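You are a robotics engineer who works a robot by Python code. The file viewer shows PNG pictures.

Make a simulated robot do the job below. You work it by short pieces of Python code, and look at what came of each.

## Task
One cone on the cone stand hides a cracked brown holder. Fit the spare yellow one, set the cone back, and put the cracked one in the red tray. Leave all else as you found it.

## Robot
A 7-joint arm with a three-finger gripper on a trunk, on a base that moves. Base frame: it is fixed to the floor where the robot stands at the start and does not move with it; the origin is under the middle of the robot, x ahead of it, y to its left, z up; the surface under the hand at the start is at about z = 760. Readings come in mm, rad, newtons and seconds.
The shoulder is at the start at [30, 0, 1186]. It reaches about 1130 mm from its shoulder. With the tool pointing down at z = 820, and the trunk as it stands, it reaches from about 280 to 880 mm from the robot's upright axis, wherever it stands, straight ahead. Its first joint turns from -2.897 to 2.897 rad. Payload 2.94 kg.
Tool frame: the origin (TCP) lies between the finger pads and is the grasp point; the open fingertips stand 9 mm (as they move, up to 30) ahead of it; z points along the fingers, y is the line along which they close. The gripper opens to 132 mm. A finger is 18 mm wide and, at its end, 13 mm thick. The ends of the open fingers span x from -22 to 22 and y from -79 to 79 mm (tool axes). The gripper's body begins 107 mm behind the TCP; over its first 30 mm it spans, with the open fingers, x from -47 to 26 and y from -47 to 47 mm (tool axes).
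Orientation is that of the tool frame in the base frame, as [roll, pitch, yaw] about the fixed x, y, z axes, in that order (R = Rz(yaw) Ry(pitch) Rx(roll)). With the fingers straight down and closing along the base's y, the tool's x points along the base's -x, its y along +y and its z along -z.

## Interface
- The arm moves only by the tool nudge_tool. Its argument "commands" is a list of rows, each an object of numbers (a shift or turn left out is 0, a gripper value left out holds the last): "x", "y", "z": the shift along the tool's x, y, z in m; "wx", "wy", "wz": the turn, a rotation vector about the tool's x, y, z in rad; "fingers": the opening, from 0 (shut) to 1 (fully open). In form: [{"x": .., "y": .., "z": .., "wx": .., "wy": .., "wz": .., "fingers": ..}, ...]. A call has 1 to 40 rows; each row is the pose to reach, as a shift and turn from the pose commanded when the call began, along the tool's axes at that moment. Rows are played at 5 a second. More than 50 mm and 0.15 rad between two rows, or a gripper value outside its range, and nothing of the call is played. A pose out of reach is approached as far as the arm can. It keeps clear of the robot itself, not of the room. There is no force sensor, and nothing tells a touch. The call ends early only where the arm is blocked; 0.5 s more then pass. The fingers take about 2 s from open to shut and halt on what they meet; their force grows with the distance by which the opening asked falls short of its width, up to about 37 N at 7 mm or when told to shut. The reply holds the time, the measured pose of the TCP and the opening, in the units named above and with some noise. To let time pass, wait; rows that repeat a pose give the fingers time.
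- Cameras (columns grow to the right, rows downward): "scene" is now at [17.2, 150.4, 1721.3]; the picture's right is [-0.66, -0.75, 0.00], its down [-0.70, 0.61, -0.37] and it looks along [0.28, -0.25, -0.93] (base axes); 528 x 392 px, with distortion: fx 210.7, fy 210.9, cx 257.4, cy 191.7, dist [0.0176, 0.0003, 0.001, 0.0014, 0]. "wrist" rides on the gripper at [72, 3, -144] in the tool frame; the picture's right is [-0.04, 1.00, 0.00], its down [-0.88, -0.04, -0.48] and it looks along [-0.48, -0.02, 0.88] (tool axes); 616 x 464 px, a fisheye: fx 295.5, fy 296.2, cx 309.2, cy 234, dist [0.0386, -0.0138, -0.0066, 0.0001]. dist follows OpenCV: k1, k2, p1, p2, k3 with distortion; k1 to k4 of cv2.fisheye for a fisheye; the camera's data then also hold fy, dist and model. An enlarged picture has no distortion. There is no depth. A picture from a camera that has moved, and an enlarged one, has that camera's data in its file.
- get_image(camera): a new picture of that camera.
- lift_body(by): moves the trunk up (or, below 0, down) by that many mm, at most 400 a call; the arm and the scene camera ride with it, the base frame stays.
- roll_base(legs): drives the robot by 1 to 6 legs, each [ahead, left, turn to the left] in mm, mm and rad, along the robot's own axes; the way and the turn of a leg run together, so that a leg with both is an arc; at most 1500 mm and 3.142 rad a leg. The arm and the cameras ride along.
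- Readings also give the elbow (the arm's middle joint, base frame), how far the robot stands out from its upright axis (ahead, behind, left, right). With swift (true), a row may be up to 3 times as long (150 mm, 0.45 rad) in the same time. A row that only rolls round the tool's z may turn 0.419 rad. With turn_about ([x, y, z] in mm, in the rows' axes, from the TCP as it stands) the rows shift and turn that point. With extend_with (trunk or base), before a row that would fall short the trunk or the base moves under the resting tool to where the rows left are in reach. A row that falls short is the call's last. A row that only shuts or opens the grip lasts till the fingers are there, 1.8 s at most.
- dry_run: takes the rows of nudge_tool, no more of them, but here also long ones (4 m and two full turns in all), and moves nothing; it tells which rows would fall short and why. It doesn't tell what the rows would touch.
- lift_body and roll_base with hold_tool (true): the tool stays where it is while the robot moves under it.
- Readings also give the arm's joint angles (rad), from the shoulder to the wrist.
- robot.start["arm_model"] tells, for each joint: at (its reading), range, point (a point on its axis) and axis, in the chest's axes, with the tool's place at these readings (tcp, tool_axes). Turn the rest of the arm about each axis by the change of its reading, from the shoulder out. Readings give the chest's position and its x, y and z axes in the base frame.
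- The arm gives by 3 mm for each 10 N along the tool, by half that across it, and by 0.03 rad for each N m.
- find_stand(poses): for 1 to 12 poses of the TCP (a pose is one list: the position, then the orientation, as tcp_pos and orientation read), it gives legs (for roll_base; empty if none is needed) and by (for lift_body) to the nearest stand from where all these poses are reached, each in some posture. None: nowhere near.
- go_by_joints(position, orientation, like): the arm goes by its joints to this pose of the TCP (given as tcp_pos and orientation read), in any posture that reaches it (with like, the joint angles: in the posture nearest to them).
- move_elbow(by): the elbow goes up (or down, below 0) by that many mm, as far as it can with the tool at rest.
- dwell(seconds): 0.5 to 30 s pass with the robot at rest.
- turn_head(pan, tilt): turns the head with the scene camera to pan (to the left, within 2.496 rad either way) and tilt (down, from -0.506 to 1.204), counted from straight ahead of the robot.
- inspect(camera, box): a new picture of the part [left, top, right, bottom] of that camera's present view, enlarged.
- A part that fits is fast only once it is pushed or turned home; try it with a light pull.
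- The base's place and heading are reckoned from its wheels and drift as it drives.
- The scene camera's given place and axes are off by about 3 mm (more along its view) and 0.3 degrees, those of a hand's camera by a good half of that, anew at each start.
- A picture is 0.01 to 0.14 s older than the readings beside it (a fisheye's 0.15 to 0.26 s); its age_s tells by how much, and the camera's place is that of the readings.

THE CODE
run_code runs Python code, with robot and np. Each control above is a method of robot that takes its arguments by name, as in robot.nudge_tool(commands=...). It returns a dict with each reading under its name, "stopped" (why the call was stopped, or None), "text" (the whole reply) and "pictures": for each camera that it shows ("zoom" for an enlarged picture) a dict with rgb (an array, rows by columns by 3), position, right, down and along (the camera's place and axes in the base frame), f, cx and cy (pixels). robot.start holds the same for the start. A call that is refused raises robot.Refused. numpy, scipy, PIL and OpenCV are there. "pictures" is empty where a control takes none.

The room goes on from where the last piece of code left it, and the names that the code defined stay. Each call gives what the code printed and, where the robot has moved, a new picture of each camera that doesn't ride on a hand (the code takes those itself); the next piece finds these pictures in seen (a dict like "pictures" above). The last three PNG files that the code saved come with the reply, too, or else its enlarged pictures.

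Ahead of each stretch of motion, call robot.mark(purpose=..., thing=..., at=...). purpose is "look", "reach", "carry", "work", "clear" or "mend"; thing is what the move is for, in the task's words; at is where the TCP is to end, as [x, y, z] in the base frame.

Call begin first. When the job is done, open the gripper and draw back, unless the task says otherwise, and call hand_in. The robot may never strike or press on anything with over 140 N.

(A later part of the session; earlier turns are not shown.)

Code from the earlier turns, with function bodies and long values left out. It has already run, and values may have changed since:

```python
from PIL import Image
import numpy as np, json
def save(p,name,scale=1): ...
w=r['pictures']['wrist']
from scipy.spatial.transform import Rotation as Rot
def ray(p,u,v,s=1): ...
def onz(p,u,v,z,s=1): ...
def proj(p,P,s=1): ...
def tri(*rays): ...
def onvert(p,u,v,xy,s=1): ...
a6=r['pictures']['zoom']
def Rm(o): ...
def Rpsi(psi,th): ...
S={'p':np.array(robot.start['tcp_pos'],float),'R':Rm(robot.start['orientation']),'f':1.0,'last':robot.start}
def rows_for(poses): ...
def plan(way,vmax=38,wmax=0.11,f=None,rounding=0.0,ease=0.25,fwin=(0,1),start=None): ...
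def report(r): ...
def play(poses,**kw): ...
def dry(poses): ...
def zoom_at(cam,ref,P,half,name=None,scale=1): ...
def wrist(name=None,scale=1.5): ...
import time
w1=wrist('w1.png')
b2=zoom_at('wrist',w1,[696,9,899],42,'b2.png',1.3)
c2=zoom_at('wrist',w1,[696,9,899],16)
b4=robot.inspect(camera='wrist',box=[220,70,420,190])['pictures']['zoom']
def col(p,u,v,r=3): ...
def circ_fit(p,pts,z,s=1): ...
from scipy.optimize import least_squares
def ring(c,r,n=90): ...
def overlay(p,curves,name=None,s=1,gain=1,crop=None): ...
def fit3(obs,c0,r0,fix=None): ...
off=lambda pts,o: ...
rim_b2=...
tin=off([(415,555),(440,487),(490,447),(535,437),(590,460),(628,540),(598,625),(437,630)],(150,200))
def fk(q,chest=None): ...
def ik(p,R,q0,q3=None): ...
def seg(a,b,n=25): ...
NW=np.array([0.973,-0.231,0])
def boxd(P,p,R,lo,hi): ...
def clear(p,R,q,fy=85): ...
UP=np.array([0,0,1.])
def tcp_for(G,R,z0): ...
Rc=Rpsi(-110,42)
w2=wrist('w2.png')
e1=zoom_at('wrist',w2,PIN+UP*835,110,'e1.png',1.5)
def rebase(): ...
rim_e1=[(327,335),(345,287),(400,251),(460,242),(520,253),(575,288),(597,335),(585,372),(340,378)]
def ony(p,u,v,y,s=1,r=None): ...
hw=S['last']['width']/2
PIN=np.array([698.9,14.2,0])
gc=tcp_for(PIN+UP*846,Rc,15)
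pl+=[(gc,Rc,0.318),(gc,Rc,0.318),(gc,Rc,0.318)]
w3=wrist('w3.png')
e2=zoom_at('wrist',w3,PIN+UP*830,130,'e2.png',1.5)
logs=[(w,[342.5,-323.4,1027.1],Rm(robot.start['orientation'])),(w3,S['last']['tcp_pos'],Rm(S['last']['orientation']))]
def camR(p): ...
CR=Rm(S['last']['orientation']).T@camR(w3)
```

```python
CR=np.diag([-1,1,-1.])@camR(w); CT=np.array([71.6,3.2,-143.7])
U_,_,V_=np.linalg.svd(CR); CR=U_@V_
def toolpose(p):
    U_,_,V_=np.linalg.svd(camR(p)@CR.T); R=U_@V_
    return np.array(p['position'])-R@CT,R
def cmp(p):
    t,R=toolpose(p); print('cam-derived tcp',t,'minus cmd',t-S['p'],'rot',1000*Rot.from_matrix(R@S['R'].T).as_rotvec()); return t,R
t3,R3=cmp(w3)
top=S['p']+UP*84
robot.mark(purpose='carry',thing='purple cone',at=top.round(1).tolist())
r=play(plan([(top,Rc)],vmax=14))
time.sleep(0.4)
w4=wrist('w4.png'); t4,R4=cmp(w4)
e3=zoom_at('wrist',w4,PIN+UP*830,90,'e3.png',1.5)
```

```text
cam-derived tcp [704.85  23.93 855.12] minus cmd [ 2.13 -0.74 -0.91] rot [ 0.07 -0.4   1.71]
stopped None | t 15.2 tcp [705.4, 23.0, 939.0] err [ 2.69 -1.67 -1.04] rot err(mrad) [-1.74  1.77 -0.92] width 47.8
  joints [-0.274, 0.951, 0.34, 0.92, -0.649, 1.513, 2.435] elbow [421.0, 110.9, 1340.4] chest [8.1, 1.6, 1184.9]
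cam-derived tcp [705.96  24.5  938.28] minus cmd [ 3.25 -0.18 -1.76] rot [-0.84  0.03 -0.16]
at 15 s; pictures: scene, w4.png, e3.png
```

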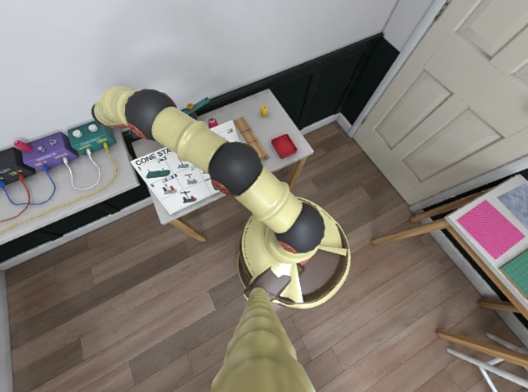

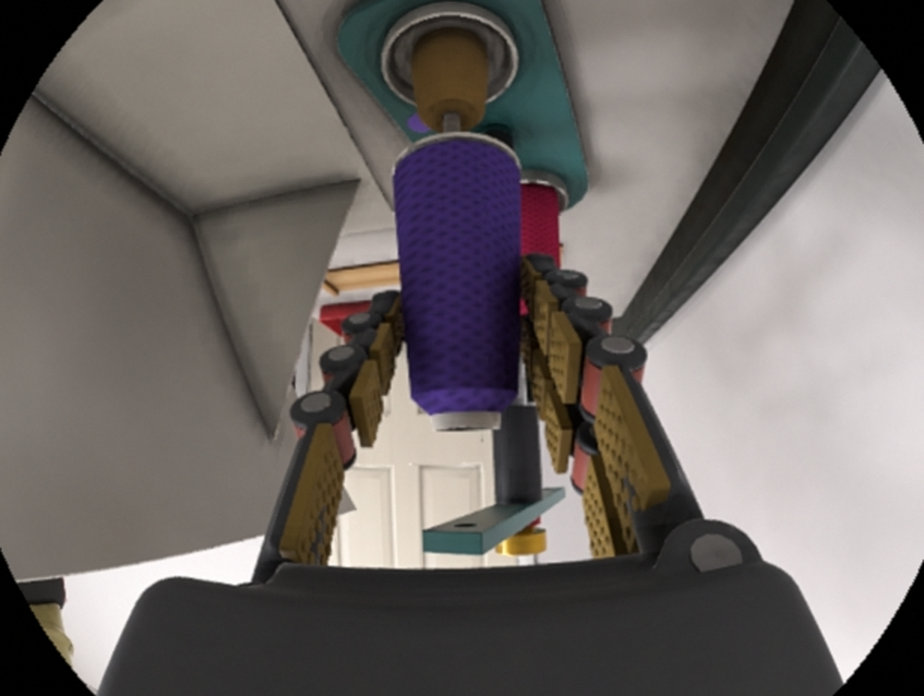

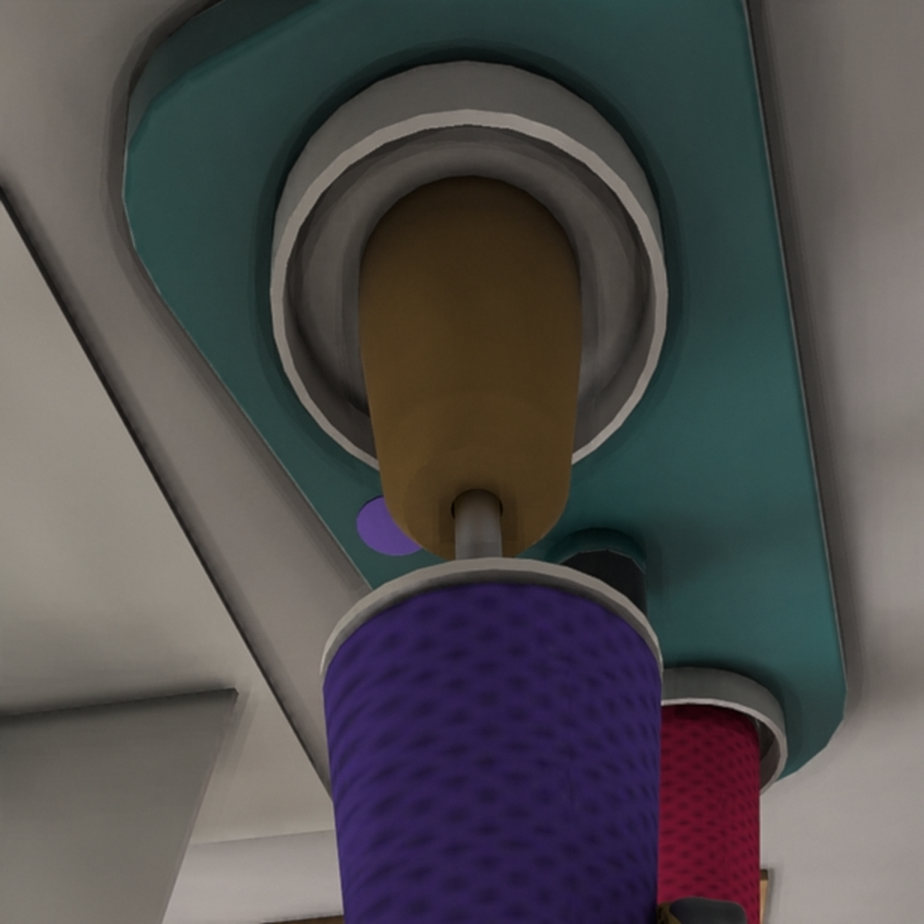

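```python
e3b=zoom_at('wrist',w4,PIN+UP*825,45,'e3b.png',1.5)
rim_e3=[(278,297),(300,213),(370,145),(468,118),(565,148),(635,215),(660,295),(645,378),(585,448),(360,450),(295,370)]
print('dish',fit3([(e3,rim_e3,1.5),(e1,rim_e1,1.5),(b2,rim_b2,2.2)],[699,13,787],35), circ_fit(e3,rim_e3,785,1.5))
cb=[(321,668),(335,628),(380,590),(440,566),(490,558),(550,565),(610,590),(650,628),(663,668)]
for z in (855,858,861,864): print(z,circ_fit(e3,cb,z,1.5))
hb=[(360,262),(378,220),(420,187),(470,176),(520,186),(562,222),(580,268)]
for z in (775,777,779): print('holder base',z,circ_fit(e3,hb,z,1.5))
print('holder top',onvert(e3,477,510,[700.6,14],1.5))
print('pin tip',onvert(c2,285,292,[699.5,13.6]),'hidden from',onvert(e3,479,558,[700.6,14],1.5))
```

```text
dish (array([700.14,  14.23, 784.56,  34.86]), 0.88) (array([700.18,  15.96]), np.float64(34.84), 0.24)
855 (array([699.15,   8.37]), np.float64(29.95), 0.18)
858 (array([700.64,  12.19]), np.float64(29.23), 0.17)
861 (array([702.13,  16.01]), np.float64(28.52), 0.17)
864 (array([703.63,  19.82]), np.float64(27.81), 0.17)
holder base 775 (array([699.8 ,  14.66]), np.float64(21.12), 0.12)
holder base 777 (array([700.4 ,  16.16]), np.float64(20.92), 0.12)
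holder base 779 (array([701.  ,  17.65]), np.float64(20.71), 0.12)
holder top [699.7   14.36 822.99]
pin tip [699.57  13.54 844.42] hidden from [699.79  14.33 833.16]
at 15 s; pictures: e3b.png
```

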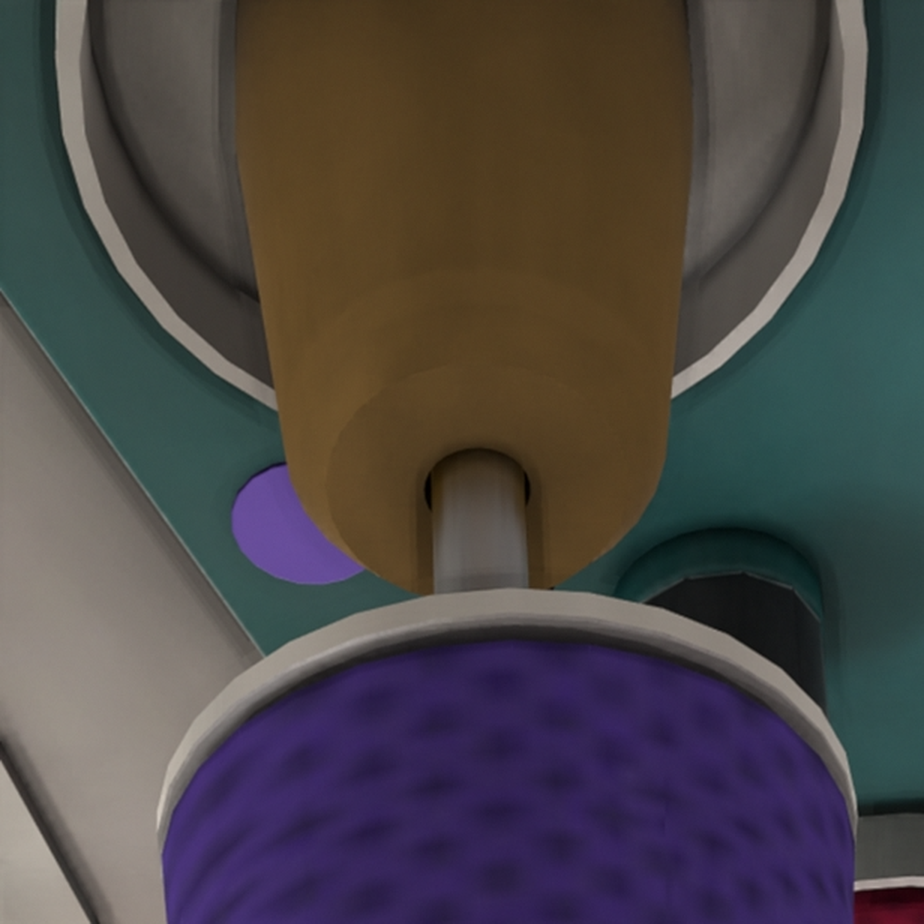

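```python
g=e1['rgb'].astype(float)
for u in (220,260,300):
    print(u,[(v,int(g[v,u].mean())) for v in range(45,135,3)])
Rp_=Rpsi(-92,42)
Gpark=np.array([808,0,846-17.5])
tp=tcp_for(Gpark,Rp_,15)
pl=plan([(tp+[-8,0,S['p'][2]-tp[2]],Rp_),(tp+UP*8,Rp_)],vmax=26,rounding=45)
q=S['last']['joint angles']
for p,R,f in pl:
    q=ik(p,R,q); b=p+R[:,2]*15-UP*69; print(p,'cone bottom',b,clear(p,R,q,60))
d=dry(pl)
```

```text
220 [(45, 93), (48, 92), (51, 90), (54, 89), (57, 87), (60, 87), (63, 85), (66, 84), (69, 83), (72, 82), (75, 81), (78, 66), (81, 54), (84, 42), (87, 31), (90, 22), (93, 17), (96, 22), (99, 25), (102, 28), (105, 28), (108, 29), (111, 28), (114, 29), (117, 30), (120, 39), (123, 45), (126, 53), (129, 53), (132, 51)]
260 [(45, 86), (48, 84), (51, 84), (54, 83), (57, 81), (60, 78), (63, 62), (66, 49), (69, 39), (72, 27), (75, 28), (78, 17), (81, 22), (84, 25), (87, 26), (90, 28), (93, 28), (96, 28), (99, 28), (102, 31), (105, 37), (108, 43), (111, 51), (114, 49), (117, 47), (120, 48), (123, 47), (126, 49), (129, 39), (132, 33)]
300 [(45, 78), (48, 60), (51, 49), (54, 41), (57, 27), (60, 30), (63, 18), (66, 24), (69, 27), (72, 27), (75, 28), (78, 29), (81, 28), (84, 29), (87, 28), (90, 35), (93, 47), (96, 52), (99, 50), (102, 52), (105, 50), (108, 53), (111, 50), (114, 50), (117, 48), (120, 44), (123, 38), (126, 26), (129, 19), (132, 14)]
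[707.92  23.95 940.04] cone bottom [704.29  13.42 861.  ] (150, 76, 24, 178)
[723.3   21.82 940.04] cone bottom [720.19  11.12 861.  ] (158, 88, 25, 172)
[747.51  18.47 940.04] cone bottom [745.24   7.55 861.  ] (170, 107, 25, 162)
[771.11  15.22 938.04] cone bottom [769.67   4.17 859.  ] (173, 124, 25, 149)
[788.57  12.91 929.27] cone bottom [787.72   1.79 850.24] (169, 131, 35, 140)
[799.73  11.55 913.58] cone bottom [799.23   0.41 834.55] (159, 137, 49, 133)
[804.59  11.14 890.96] cone bottom [804.2    0.   811.92] (143, 143, 56, 130)
[806.66  11.14 866.73] cone bottom [806.27   0.   787.7 ] (126, 149, 66, 128)
[807.96  11.14 851.52] cone bottom [807.57   0.   772.49] (115, 153, 75, 126)
[808.39  11.14 846.54] cone bottom [808.    0.  767.5] (112, 154, 78, 126)
every row is in reach
at 15 s; pictures: scene
```

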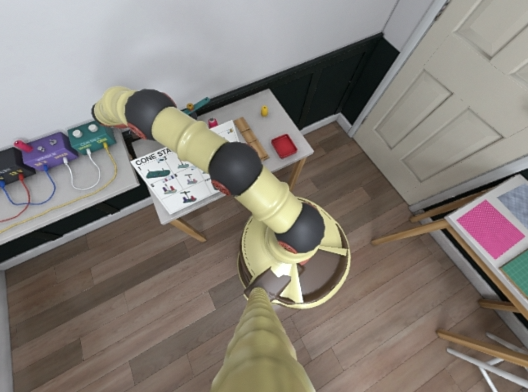

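```python
for u,vb,vt in [(220,93,121),(260,78,106),(300,63,91)]:
    T=onz(e1,u,vt,773.5); o,dd=ray(e1,u,vb); B=o+dd*(T[1]-o[1])/dd[1]; print(T,B)
thick=773.5-B[2]
drop=84+thick+3.0   # lift + base + dish floor
tp[2]=S['p'][2]-drop-0.5
print('drop',drop,tp)
assert 96<drop<104
pl=plan([(tp+[-8,0,S['p'][2]-tp[2]],Rp_),(tp+UP*7,Rp_)],vmax=26,rounding=45)
pl+=[(tp+UP*3.5,Rp_,None),(tp+UP*1,Rp_,None),(tp,Rp_,None)]
robot.mark(purpose='carry',thing='purple cone',at=tp.round(1).tolist())
r=play(pl)
time.sleep(0.4)
w5=wrist('w5.png'); t5,R5=cmp(w5)
e5=zoom_at('wrist',w5,[808,0,780],70,'e5.png',1.5)
```

```text
[689.34  62.21 773.5 ] [689.41  62.21 762.25]
[704.04  62.25 773.5 ] [704.26  62.25 762.51]
[718.07  62.28 773.5 ] [718.45  62.28 762.76]
drop 97.73938111726898 [808.39  11.14 841.8 ]
stopped None | t 18.9 tcp [809.1, 8.0, 841.3] err [ 0.71 -3.14 -0.5 ] rot err(mrad) [0.79 1.04 0.93] width 47.8
  joints [-0.257, 1.271, 0.243, 0.648, -0.812, 1.368, 2.201] elbow [456.0, 114.5, 1223.3] chest [9.7, 1.1, 1185.2]
cam-derived tcp [808.27   9.24 840.38] minus cmd [-0.12 -1.9  -1.42] rot [ 0.65  2.48 -0.19]
at 19 s; pictures: scene, w5.png, e5.png
```

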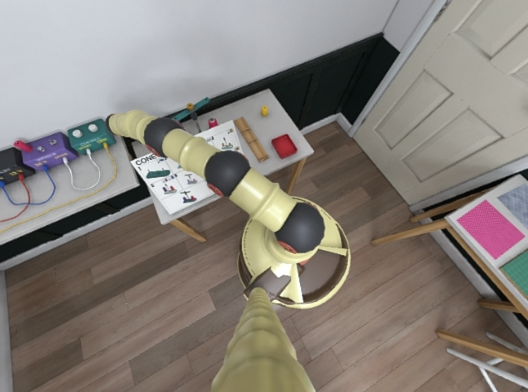

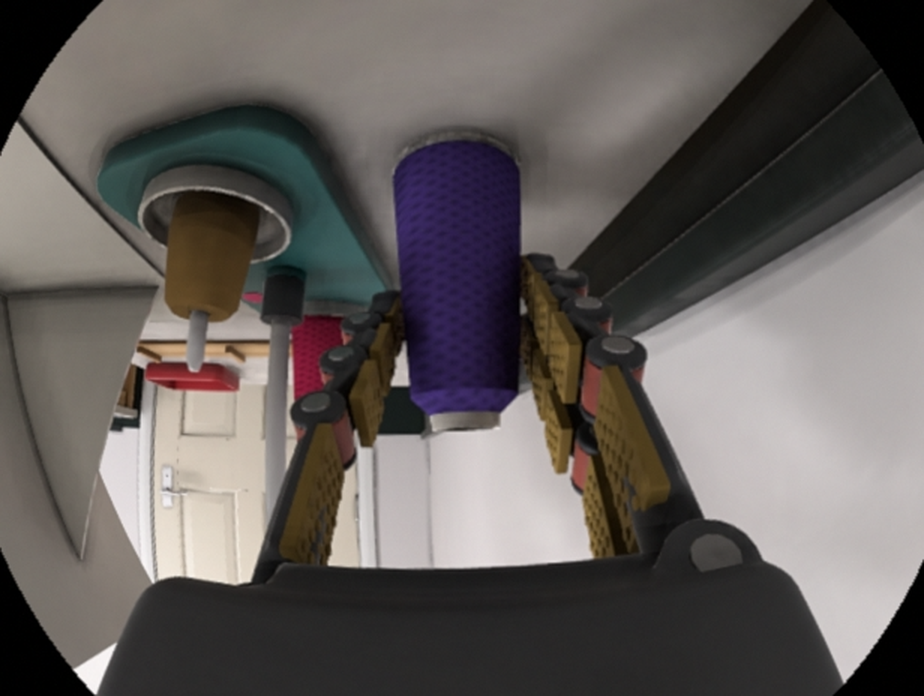

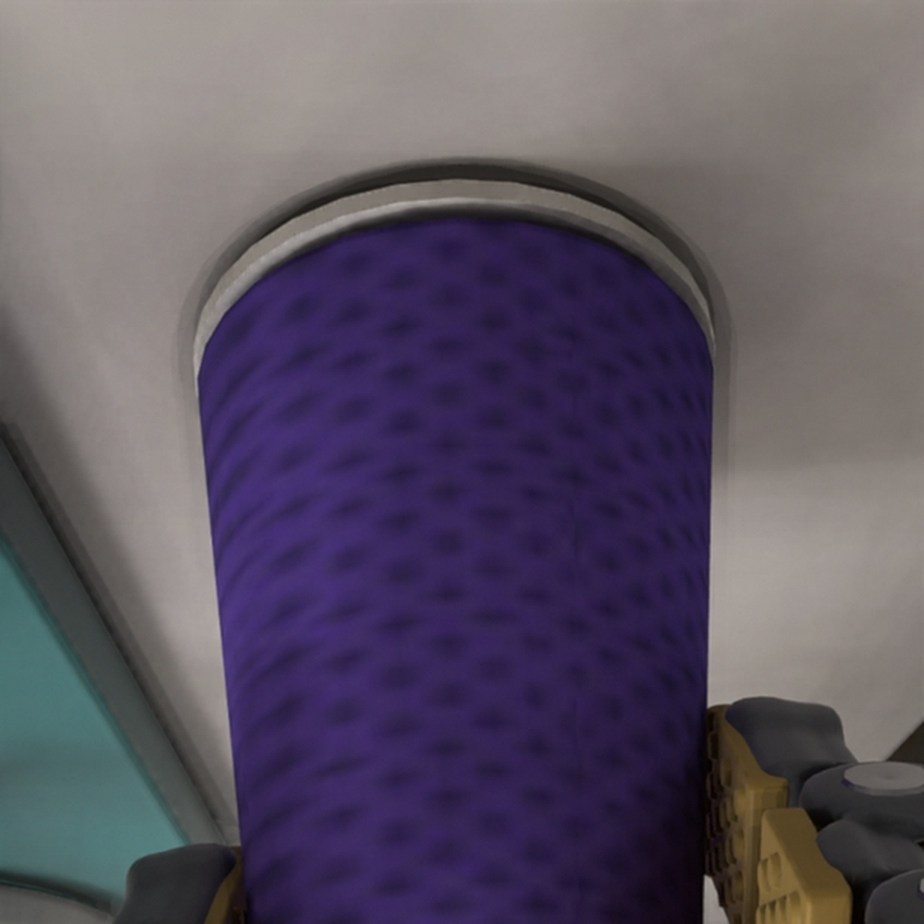

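```python
f1=zoom_at('wrist',w5,PIN+UP*812,75,'f1.png',1.6)
f2=zoom_at('wrist',w5,PIN+UP*835,35,'f2.png',1.5)
overlay(f1,[ring([700.2,14,785],35.5),ring([700.2,14,823],13),ring([700.2,14,845],4,12)],'o1.png',s=1.6,gain=1.4)
```

```text
at 19 s; pictures: f1.png, f2.png, o1.png
```

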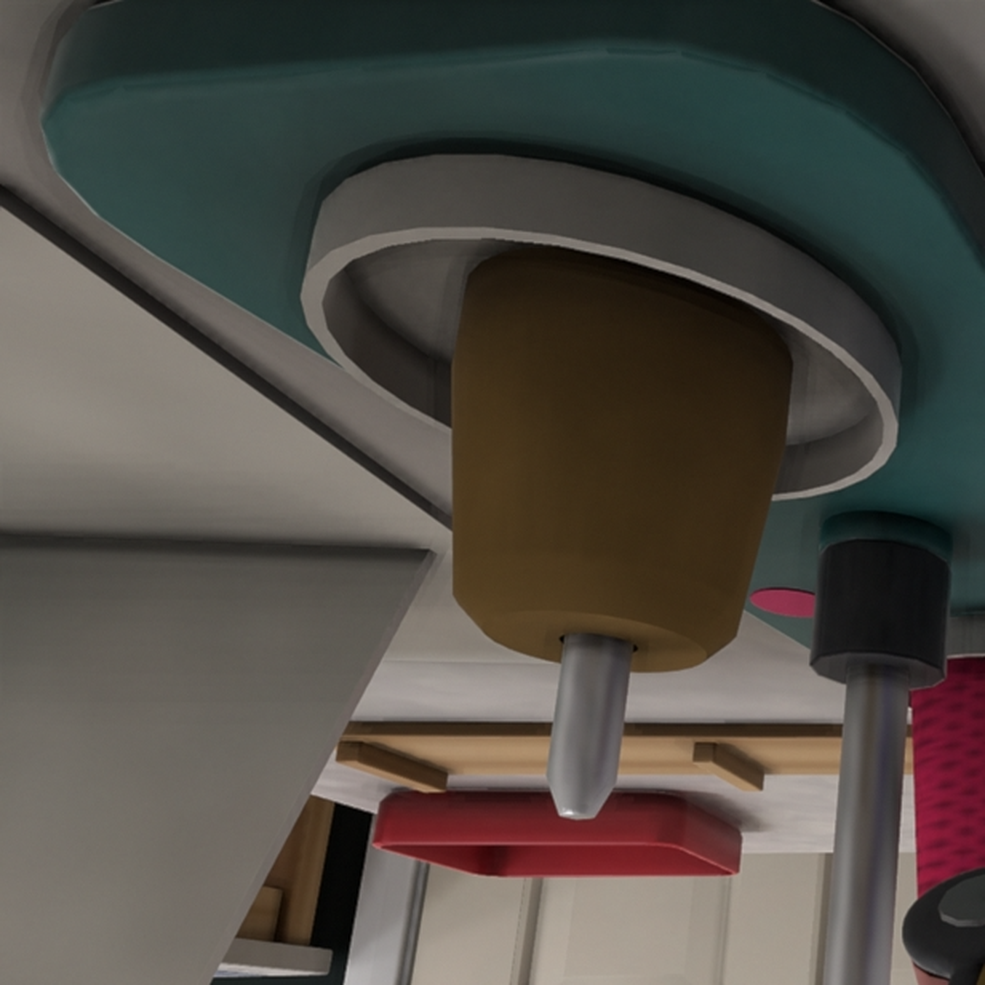

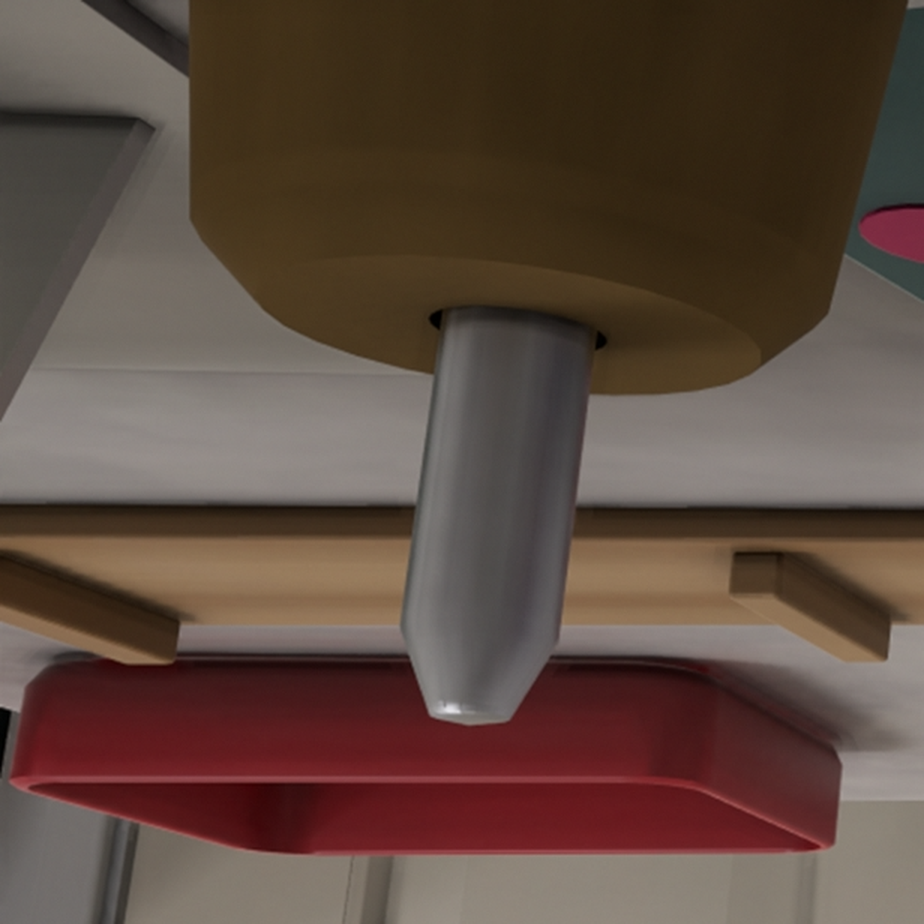

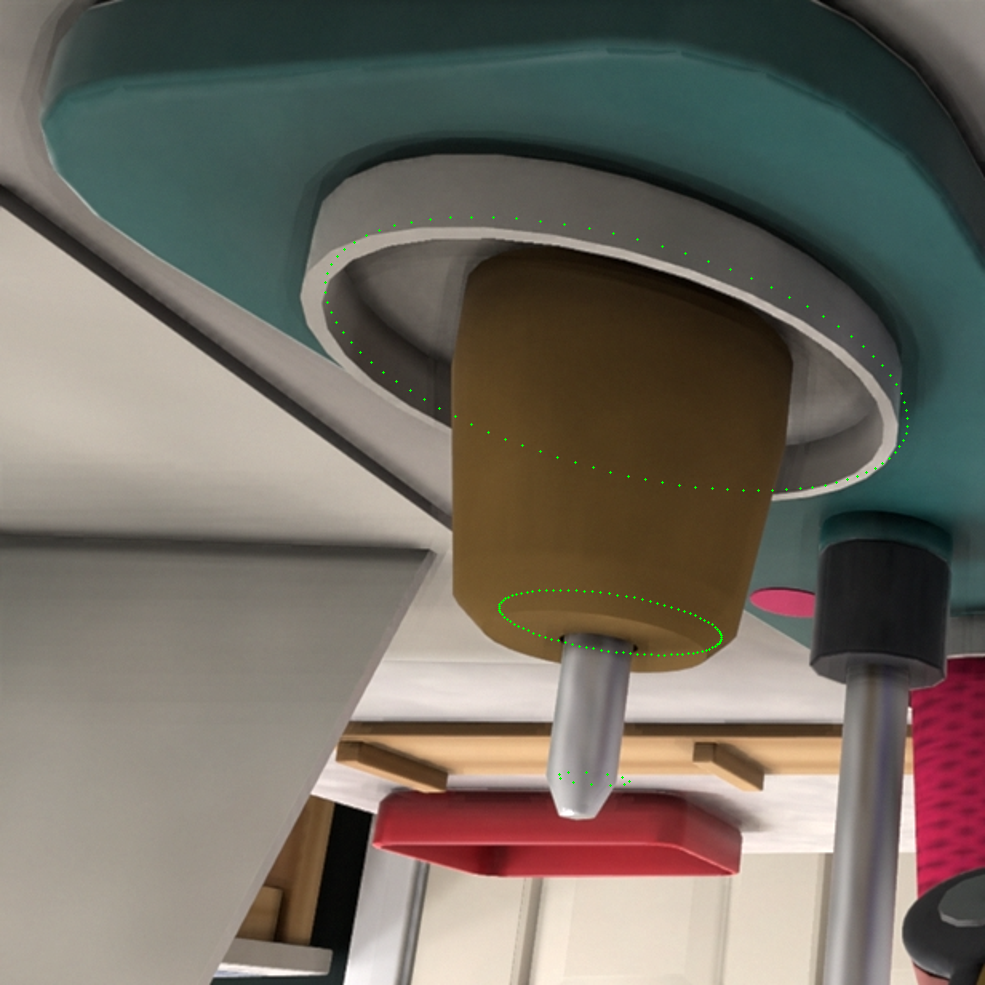

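```python
print('holder top',tri(ray(f2,518,330,1.5),ray(e3b,478,490,1.5)))
print('pin tip',tri(ray(f2,470,717,1.5),ray(c2,285,292)))
rim_f1=[(312,297),(335,258),(400,237),(480,233),(600,250),(720,287),(820,342),(880,400),(889,440),(860,475),(790,495),(400,398),(335,350)]
print('dish f1+e3',fit3([(f1,rim_f1,1.6),(e3,rim_e3,1.5)],[699,13,787],35))
# single-view fits with known radius
def fit1(p,pts,s,rad,c0):
    def res(x):
        Q=np.array([onz(p,u,v,x[2],s) for u,v in pts])[:,:2]; return np.linalg.norm(Q-x[:2],axis=1)-rad
    o=least_squares(res,c0); return o.x,round(float(np.std(o.fun)),2)
for nm,p,pts,s in [('f1',f1,rim_f1,1.6),('e3',e3,rim_e3,1.5),('e1',e1,rim_e1,1.5),('b2',b2,rim_b2,2.2)]:
    print(nm,fit1(p,pts,s,34.8,[699,14,786]))
print('rack near edge',onz(f2,500,509,760,1.5),onz(f2,500,509,762,1.5), 'rack corners', onz(a6,411,825,766,1.5),onz(a6,633,107,766,1.5))
cb5=[(195,372),(205,315),(260,243),(350,196),(460,179),(560,194),(650,243),(705,305),(716,350)]
for z in (760,762,764): print(z,circ_fit(e5,cb5,z,1.5))
```

```text
holder top (array([701.63,  18.53, 827.34]), [0.2, 0.2])
pin tip (array([698.44,  12.97, 849.94]), [0.5, 0.5])
dish f1+e3 (array([701.9 ,  19.38, 789.81,  33.8 ]), 0.41)
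f1 (array([698.08,  14.12, 786.53]), 0.27)
e3 (array([700.26,  16.15, 785.24]), 0.24)
e1 (array([700.66,  13.78, 785.26]), 0.72)
b2 (array([700.08,  14.25, 781.22]), 0.25)
rack near edge [ 500.79 -236.38  760.  ] [ 505.91 -229.9   762.  ] rack corners [ 712.21 -270.92  766.  ] [ 418.59 -209.5   766.  ]
760 (array([806.81,  -3.85]), np.float64(29.14), 0.28)
762 (array([806.98,  -1.13]), np.float64(28.67), 0.28)
764 (array([807.14,   1.58]), np.float64(28.2), 0.27)
at 19 s; pictures: none, as the robot has not moved
```

```python
Rs_=Rpsi(-110,45)
CONE_GRIP=S['p']-UP*1.0
robot.mark(purpose='clear',thing='purple cone',at=(CONE_GRIP-Rp_[:,2]*85).round(1).tolist())
r=play([(CONE_GRIP,Rp_,None),(CONE_GRIP,Rp_,0.54)])
Gh=np.array([699.0,14.5,814]); OFF=np.array([2.5,-0.7,-1.3])   # measured minus commanded near the stand
gh=tcp_for(Gh,Rs_,16.5)-OFF
preh=gh-Rs_[:,2]*62
pl=plan([(CONE_GRIP-Rp_[:,2]*100,Rp_),(gh-Rs_[:,2]*112,Rs_),(preh,Rs_)],vmax=30,rounding=28,f=0.5,fwin=(0.5,1))
q=S['last']['joint angles']
CONE=np.vstack([ring([807,-1,z],28.5-(z-762)*0.09,16) for z in range(762,875,8)])
HOLD=np.vstack([ring([699.5,14.5,z],21 if z<827 else 4,16) for z in range(778,850,6)])
def fingd(P,p,R,wd):
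    tip=np.interp(wd,[30,48,82,132],[30,29,24,9])
    return round(min(boxd(P,p,R,[-22,wd/2,-60],[22,wd/2+22,tip]),boxd(P,p,R,[-10,-wd/2-22,-60],[10,-wd/2,tip])),1)
for p,R,f in pl:
    q=ik(p,R,q); print(p,clear(p,R,q,62),fingd(CONE,p,R,f*132),fingd(HOLD,p,R,f*132))
```

```text
stopped None | t 20.0 tcp [809.5, 9.1, 839.8] err [ 1.11 -2.04 -1.  ] rot err(mrad) [-0.18  1.74  0.18] width 70.7
  joints [-0.258, 1.283, 0.236, 0.637, -0.81, 1.374, 2.196] elbow [456.0, 112.9, 1219.6] chest [9.6, 1.1, 1185.2]
[808.53  15.12 844.39] (110, 154, 82, 127) 11.7 30.3
[808.94  26.86 854.96] (114, 150, 82, 129) 13.7 30.8
[809.61  46.08 872.28] (122, 143, 87, 133) 20.8 41.4
[810.13  67.28 891.33] (131, 138, 99, 137) 36.0 62.2
[801.48  83.19 904.  ] (138, 134, 98, 144) 47.5 75.8
[779.12  91.21 907.12] (142, 121, 100, 156) 47.1 79.2
[751.67  96.09 906.5 ] (144, 100, 102, 167) 44.4 81.4
[730.69  93.4  899.66] (140, 88, 101, 174) 44.0 75.5
[720.47  81.04 885.37] (130, 87, 94, 177) 38.1 56.0
[716.71  70.73 874.4 ] (124, 87, 85, 178) 35.9 41.9
[715.48  67.36 870.81] (121, 87, 83, 178) 35.3 37.1
at 20 s; pictures: scene
```

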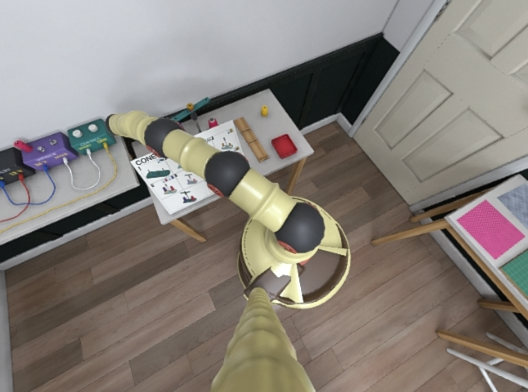

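```python
preh=gh-Rs_[:,2]*45
pl=plan([(CONE_GRIP-Rp_[:,2]*90,Rp_),(gh-Rs_[:,2]*100,Rs_),(preh,Rs_)],vmax=30,rounding=28,f=0.47,fwin=(0.5,1))
print(min(fingd(CONE,p,R,f*132) for p,R,f in pl))
robot.mark(purpose='reach',thing='cracked brown holder',at=gh.round(1).tolist())
r=play(pl)
time.sleep(0.4)
w6=wrist('w6.png'); t6,R6=cmp(w6)
g1=zoom_at('wrist',w6,PIN+UP*812,75,'g1.png',1.6)
```

```text
11.7
stopped None | t 22.5 tcp [712.4, 53.6, 858.1] err [ 1.03 -2.46 -0.69] rot err(mrad) [-2.31  1.28  4.85] width 63.1
  joints [-0.3, 1.089, 0.344, 0.812, -0.604, 1.457, 2.466] elbow [439.2, 123.9, 1278.8] chest [7.8, 3.7, 1184.9]
cam-derived tcp [712.08  54.98 856.5 ] minus cmd [ 0.71 -1.08 -2.29] rot [-2.19 -0.56  4.41]
at 23 s; pictures: scene, w6.png, g1.png
```

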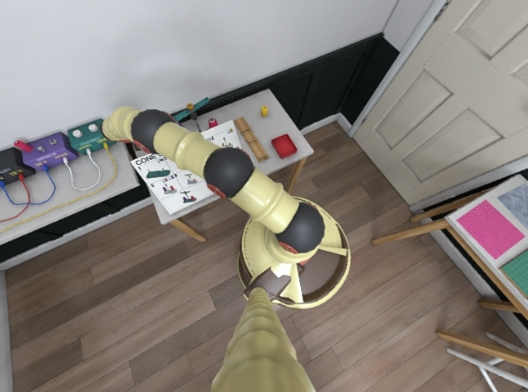

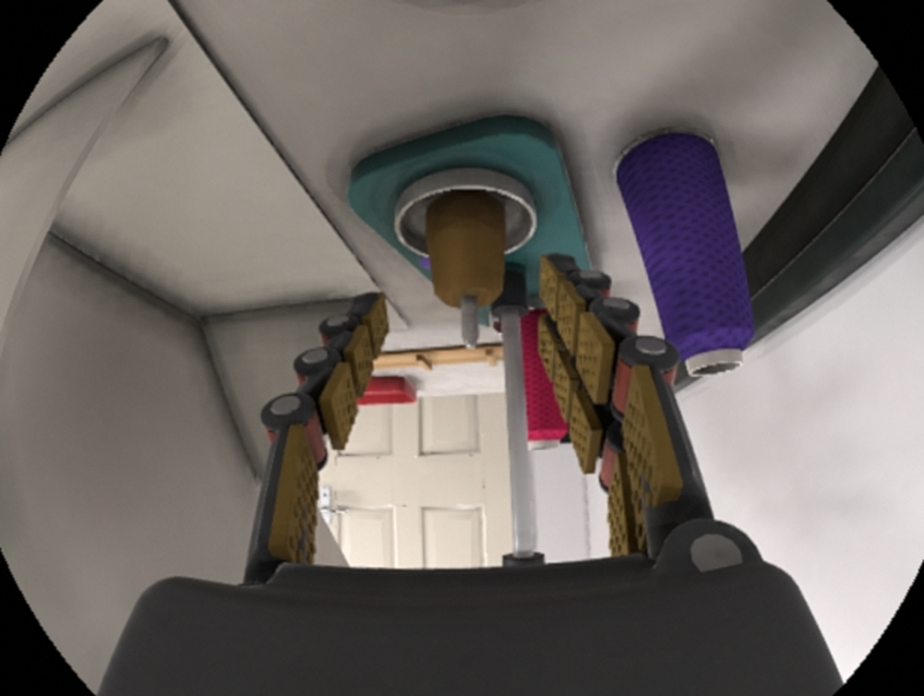

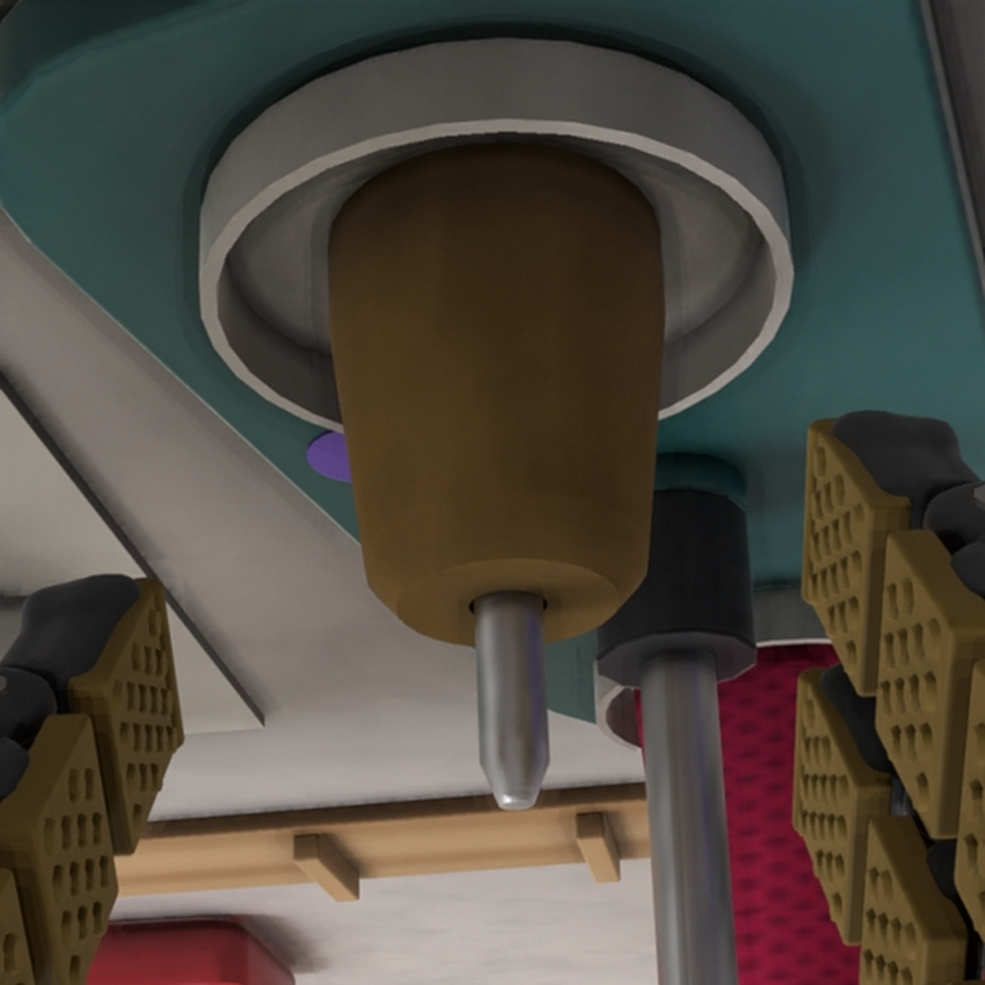

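```python
rim_g1=[(208,292),(228,228),(300,172),(400,135),(500,125),(600,132),(700,165),(765,220),(786,275),(765,340),(700,392),(290,405),(230,355)]
c,sd=fit1(g1,rim_g1,1.6,34.8,[699,14,786]); print(c,sd)
print('holder top',onvert(g1,509,605,c[:2],1.6),'tip',onvert(g1,516,803,c[:2],1.6))
def ony2(p,u,v,y,s=1):
    t,R=toolpose(p); o,d=ray(p,u,v,s); o=R.T@(o-t); d=R.T@d; return o+d*(y-o[1])/d[1]
hw=63.1/2
for dy in (1.0,1.6,2.2):
    print(dy,'single',[ony2(g1,u,v,-hw+dy,1.6) for u,v in [(162,583),(183,740),(133,850),(108,700)]])
    print('   +x',[ony2(g1,u,v,hw+dy,1.6) for u,v in [(808,428),(803,590),(860,692),(880,515)]])
    print('   -x',[ony2(g1,u,v,hw+dy,1.6) for u,v in [(798,676),(793,822),(845,942),(860,790)]])
Gm=np.array([c[0],c[1],c[2]+28]); print('G in tool',R6.T@(Gm-t6))
```

```text
[700.54  15.8  785.06] 0.22
holder top [700.72  15.74 824.02] tip [700.65  15.76 848.02]
1.0 single [array([ 10.8 , -30.55,  19.27]), array([ -5.84, -30.55,  19.06]), array([ -3.28, -30.55,  -7.99]), array([ 11.19, -30.55,  -8.5 ])]
   +x [array([20.18, 32.55, 29.83]), array([ 3.71, 32.55, 28.72]), array([ 6.34, 32.55, -2.23]), array([23.41, 32.55, -5.8 ])]
   -x [array([-6.19, 32.55, 29.53]), array([-23.19,  32.55,  28.77]), array([-19.  ,  32.55,  -2.28]), array([-1.87, 32.55, -4.71])]
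1.6 single [array([ 11.89, -29.95,  16.37]), array([ -4.46, -29.95,  16.17]), array([ -1.95, -29.95, -10.4 ]), array([ 12.26, -29.95, -10.91])]
   +x [array([19.13, 33.15, 33.37]), array([ 2.32, 33.15, 32.24]), array([ 5.01, 33.15,  0.66]), array([22.43, 33.15, -2.99])]
   -x [array([-7.78, 33.15, 33.07]), array([-25.13,  33.15,  32.3 ]), array([-20.85,  33.15,   0.61]), array([-3.37, 33.15, -1.87])]
2.2 single [array([ 12.97, -29.35,  13.48]), array([ -3.08, -29.35,  13.28]), array([ -0.61, -29.35, -12.81]), array([ 13.33, -29.35, -13.31])]
   +x [array([18.07, 33.75, 36.92]), array([ 0.94, 33.75, 35.77]), array([ 3.67, 33.75,  3.55]), array([21.44, 33.75, -0.17])]
   -x [array([-9.37, 33.75, 36.62]), array([-27.06,  33.75,  35.82]), array([-22.7 ,  33.75,   3.5 ]), array([-4.87, 33.75,  0.97])]
G in tool [ 2.    2.32 59.54]
at 23 s; pictures: none, as the robot has not moved
```

```python
Gm=np.array([c[0],c[1],c[2]+28.5])
gh=S['p']+(tcp_for(Gm,R6,15)-t6)
pl=plan([(gh,Rs_)],vmax=16,f=0.41,fwin=(0.3,1))
pl+=[(gh,Rs_,0.245)]*3
robot.mark(purpose='reach',thing='cracked brown holder',at=gh.round(1).tolist())
r=play(pl)
time.sleep(0.4)
w7=wrist('w7.png'); t7,R7=cmp(w7)
g2=zoom_at('wrist',w7,PIN+UP*812,95,'g2.png',1.6)
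print(gh)
```

```text
stopped None | t 25.2 tcp [704.6, 25.0, 827.5] err [ 1.19 -1.89  1.06] rot err(mrad) [ 4.52 -0.44  1.15] width 36.6
  joints [-0.265, 1.087, 0.382, 0.84, -0.625, 1.384, 2.484] elbow [439.0, 115.4, 1272.0] chest [7.8, 3.5, 1184.9]
cam-derived tcp [704.4   26.48 825.72] minus cmd [ 0.98 -0.41 -0.71] rot [5.05 0.36 2.06]
[703.41  26.89 826.44]
at 25 s; pictures: scene, w7.png, g2.png
```

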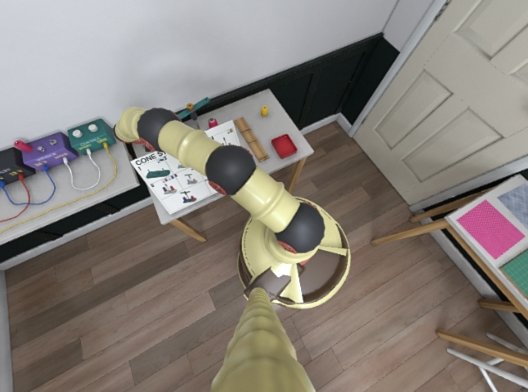

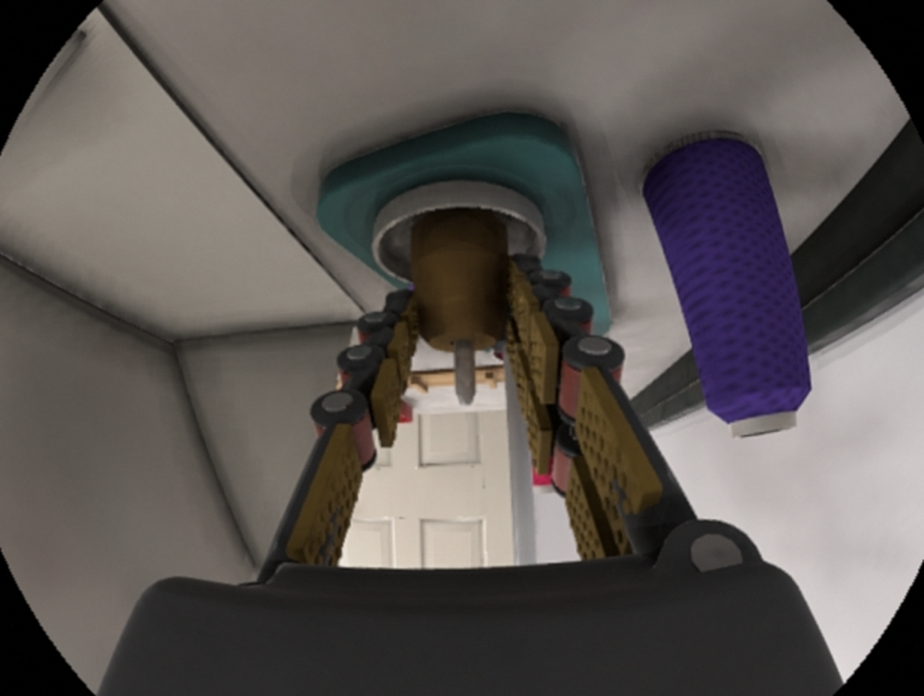

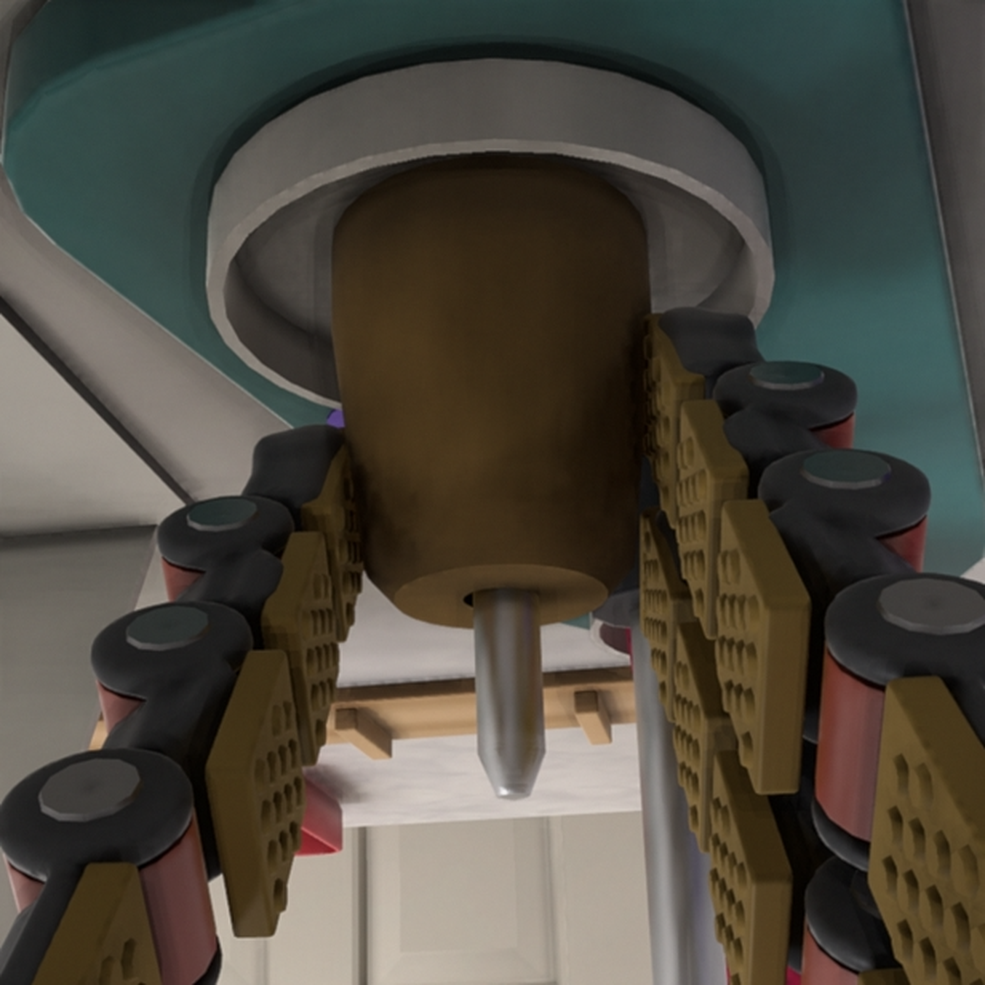

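```python
top=gh+UP*88+Rs_[:,1]*0.5
robot.mark(purpose='carry',thing='cracked brown holder',at=top.round(1).tolist())
r=play(plan([(gh+UP*6+Rs_[:,1]*0.5,Rs_),(top,Rs_)],vmax=13))
time.sleep(0.4)
w8=wrist('w8.png'); t8,R8=cmp(w8)
g3=zoom_at('wrist',w8,PIN+UP*845,115,'g3.png',1.6)
```

```text
stopped None | t 27.7 tcp [706.6, 25.0, 915.8] err [ 2.72 -1.72  1.36] rot err(mrad) [ 4.52 -0.44  1.15] width 36.6
  joints [-0.265, 0.942, 0.377, 0.915, -0.62, 1.445, 2.436] elbow [423.5, 104.8, 1330.8] chest [7.7, 3.5, 1184.9]
cam-derived tcp [706.4   25.15 913.77] minus cmd [ 2.52 -1.57 -0.66] rot [ 3.65 -0.5   3.19]
at 28 s; pictures: scene, w8.png, g3.png
```

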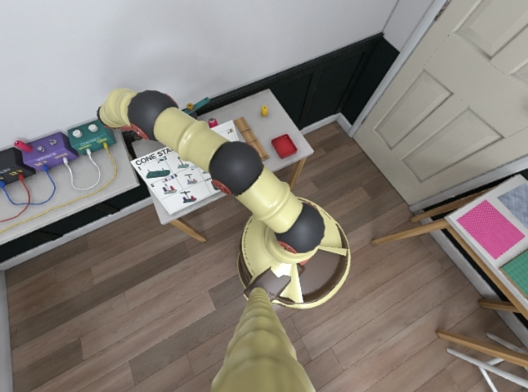

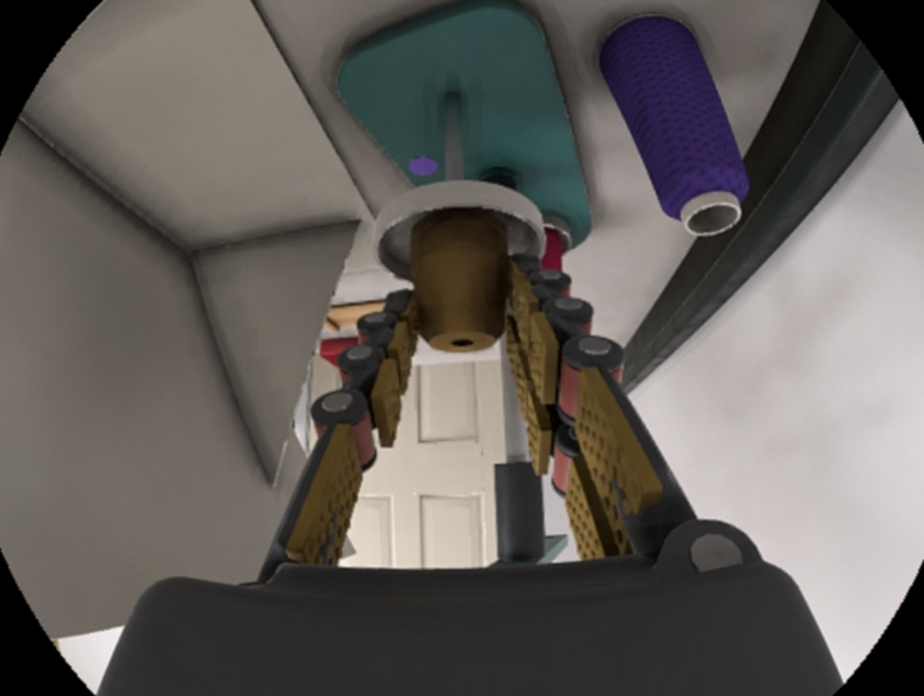

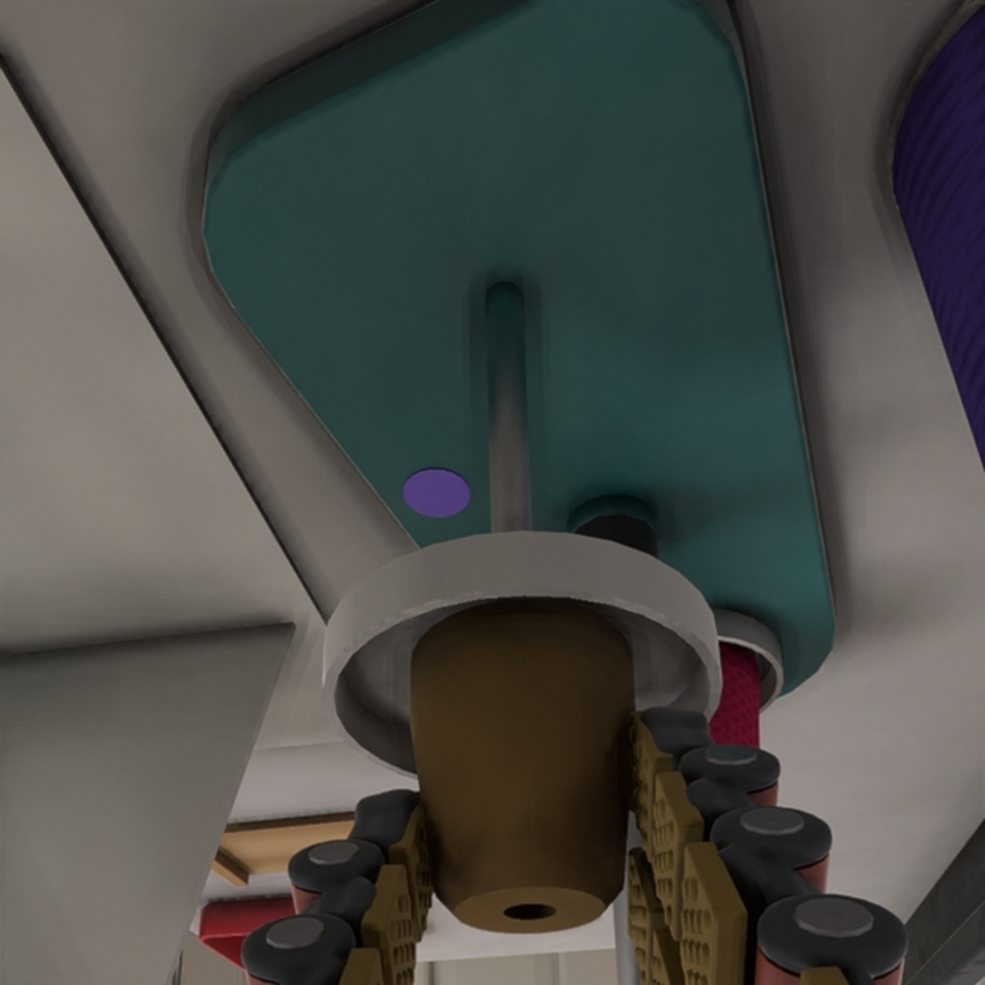

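```python
box=[240,110,375,245]
h1=robot.inspect(camera='wrist',box=box)['pictures']['zoom']
Image.fromarray(np.clip(h1['rgb']*1.8,0,255).astype(np.uint8)).resize((1100,1100),Image.BICUBIC).save('h1.png')
d_=np.hstack([w7['rgb'][105:245,235:380],w8['rgb'][105:245,235:380]]).astype(float)
Image.fromarray(np.clip(d_*1.7,0,255).astype(np.uint8)).resize((1160,560),Image.BICUBIC).save('h2.png')
s3=robot.inspect(camera='scene',box=[185,140,235,180])['pictures']['zoom']; save(s3,'s3.png',2)
```

```text
at 28 s; pictures: h1.png, h2.png, s3.png
```

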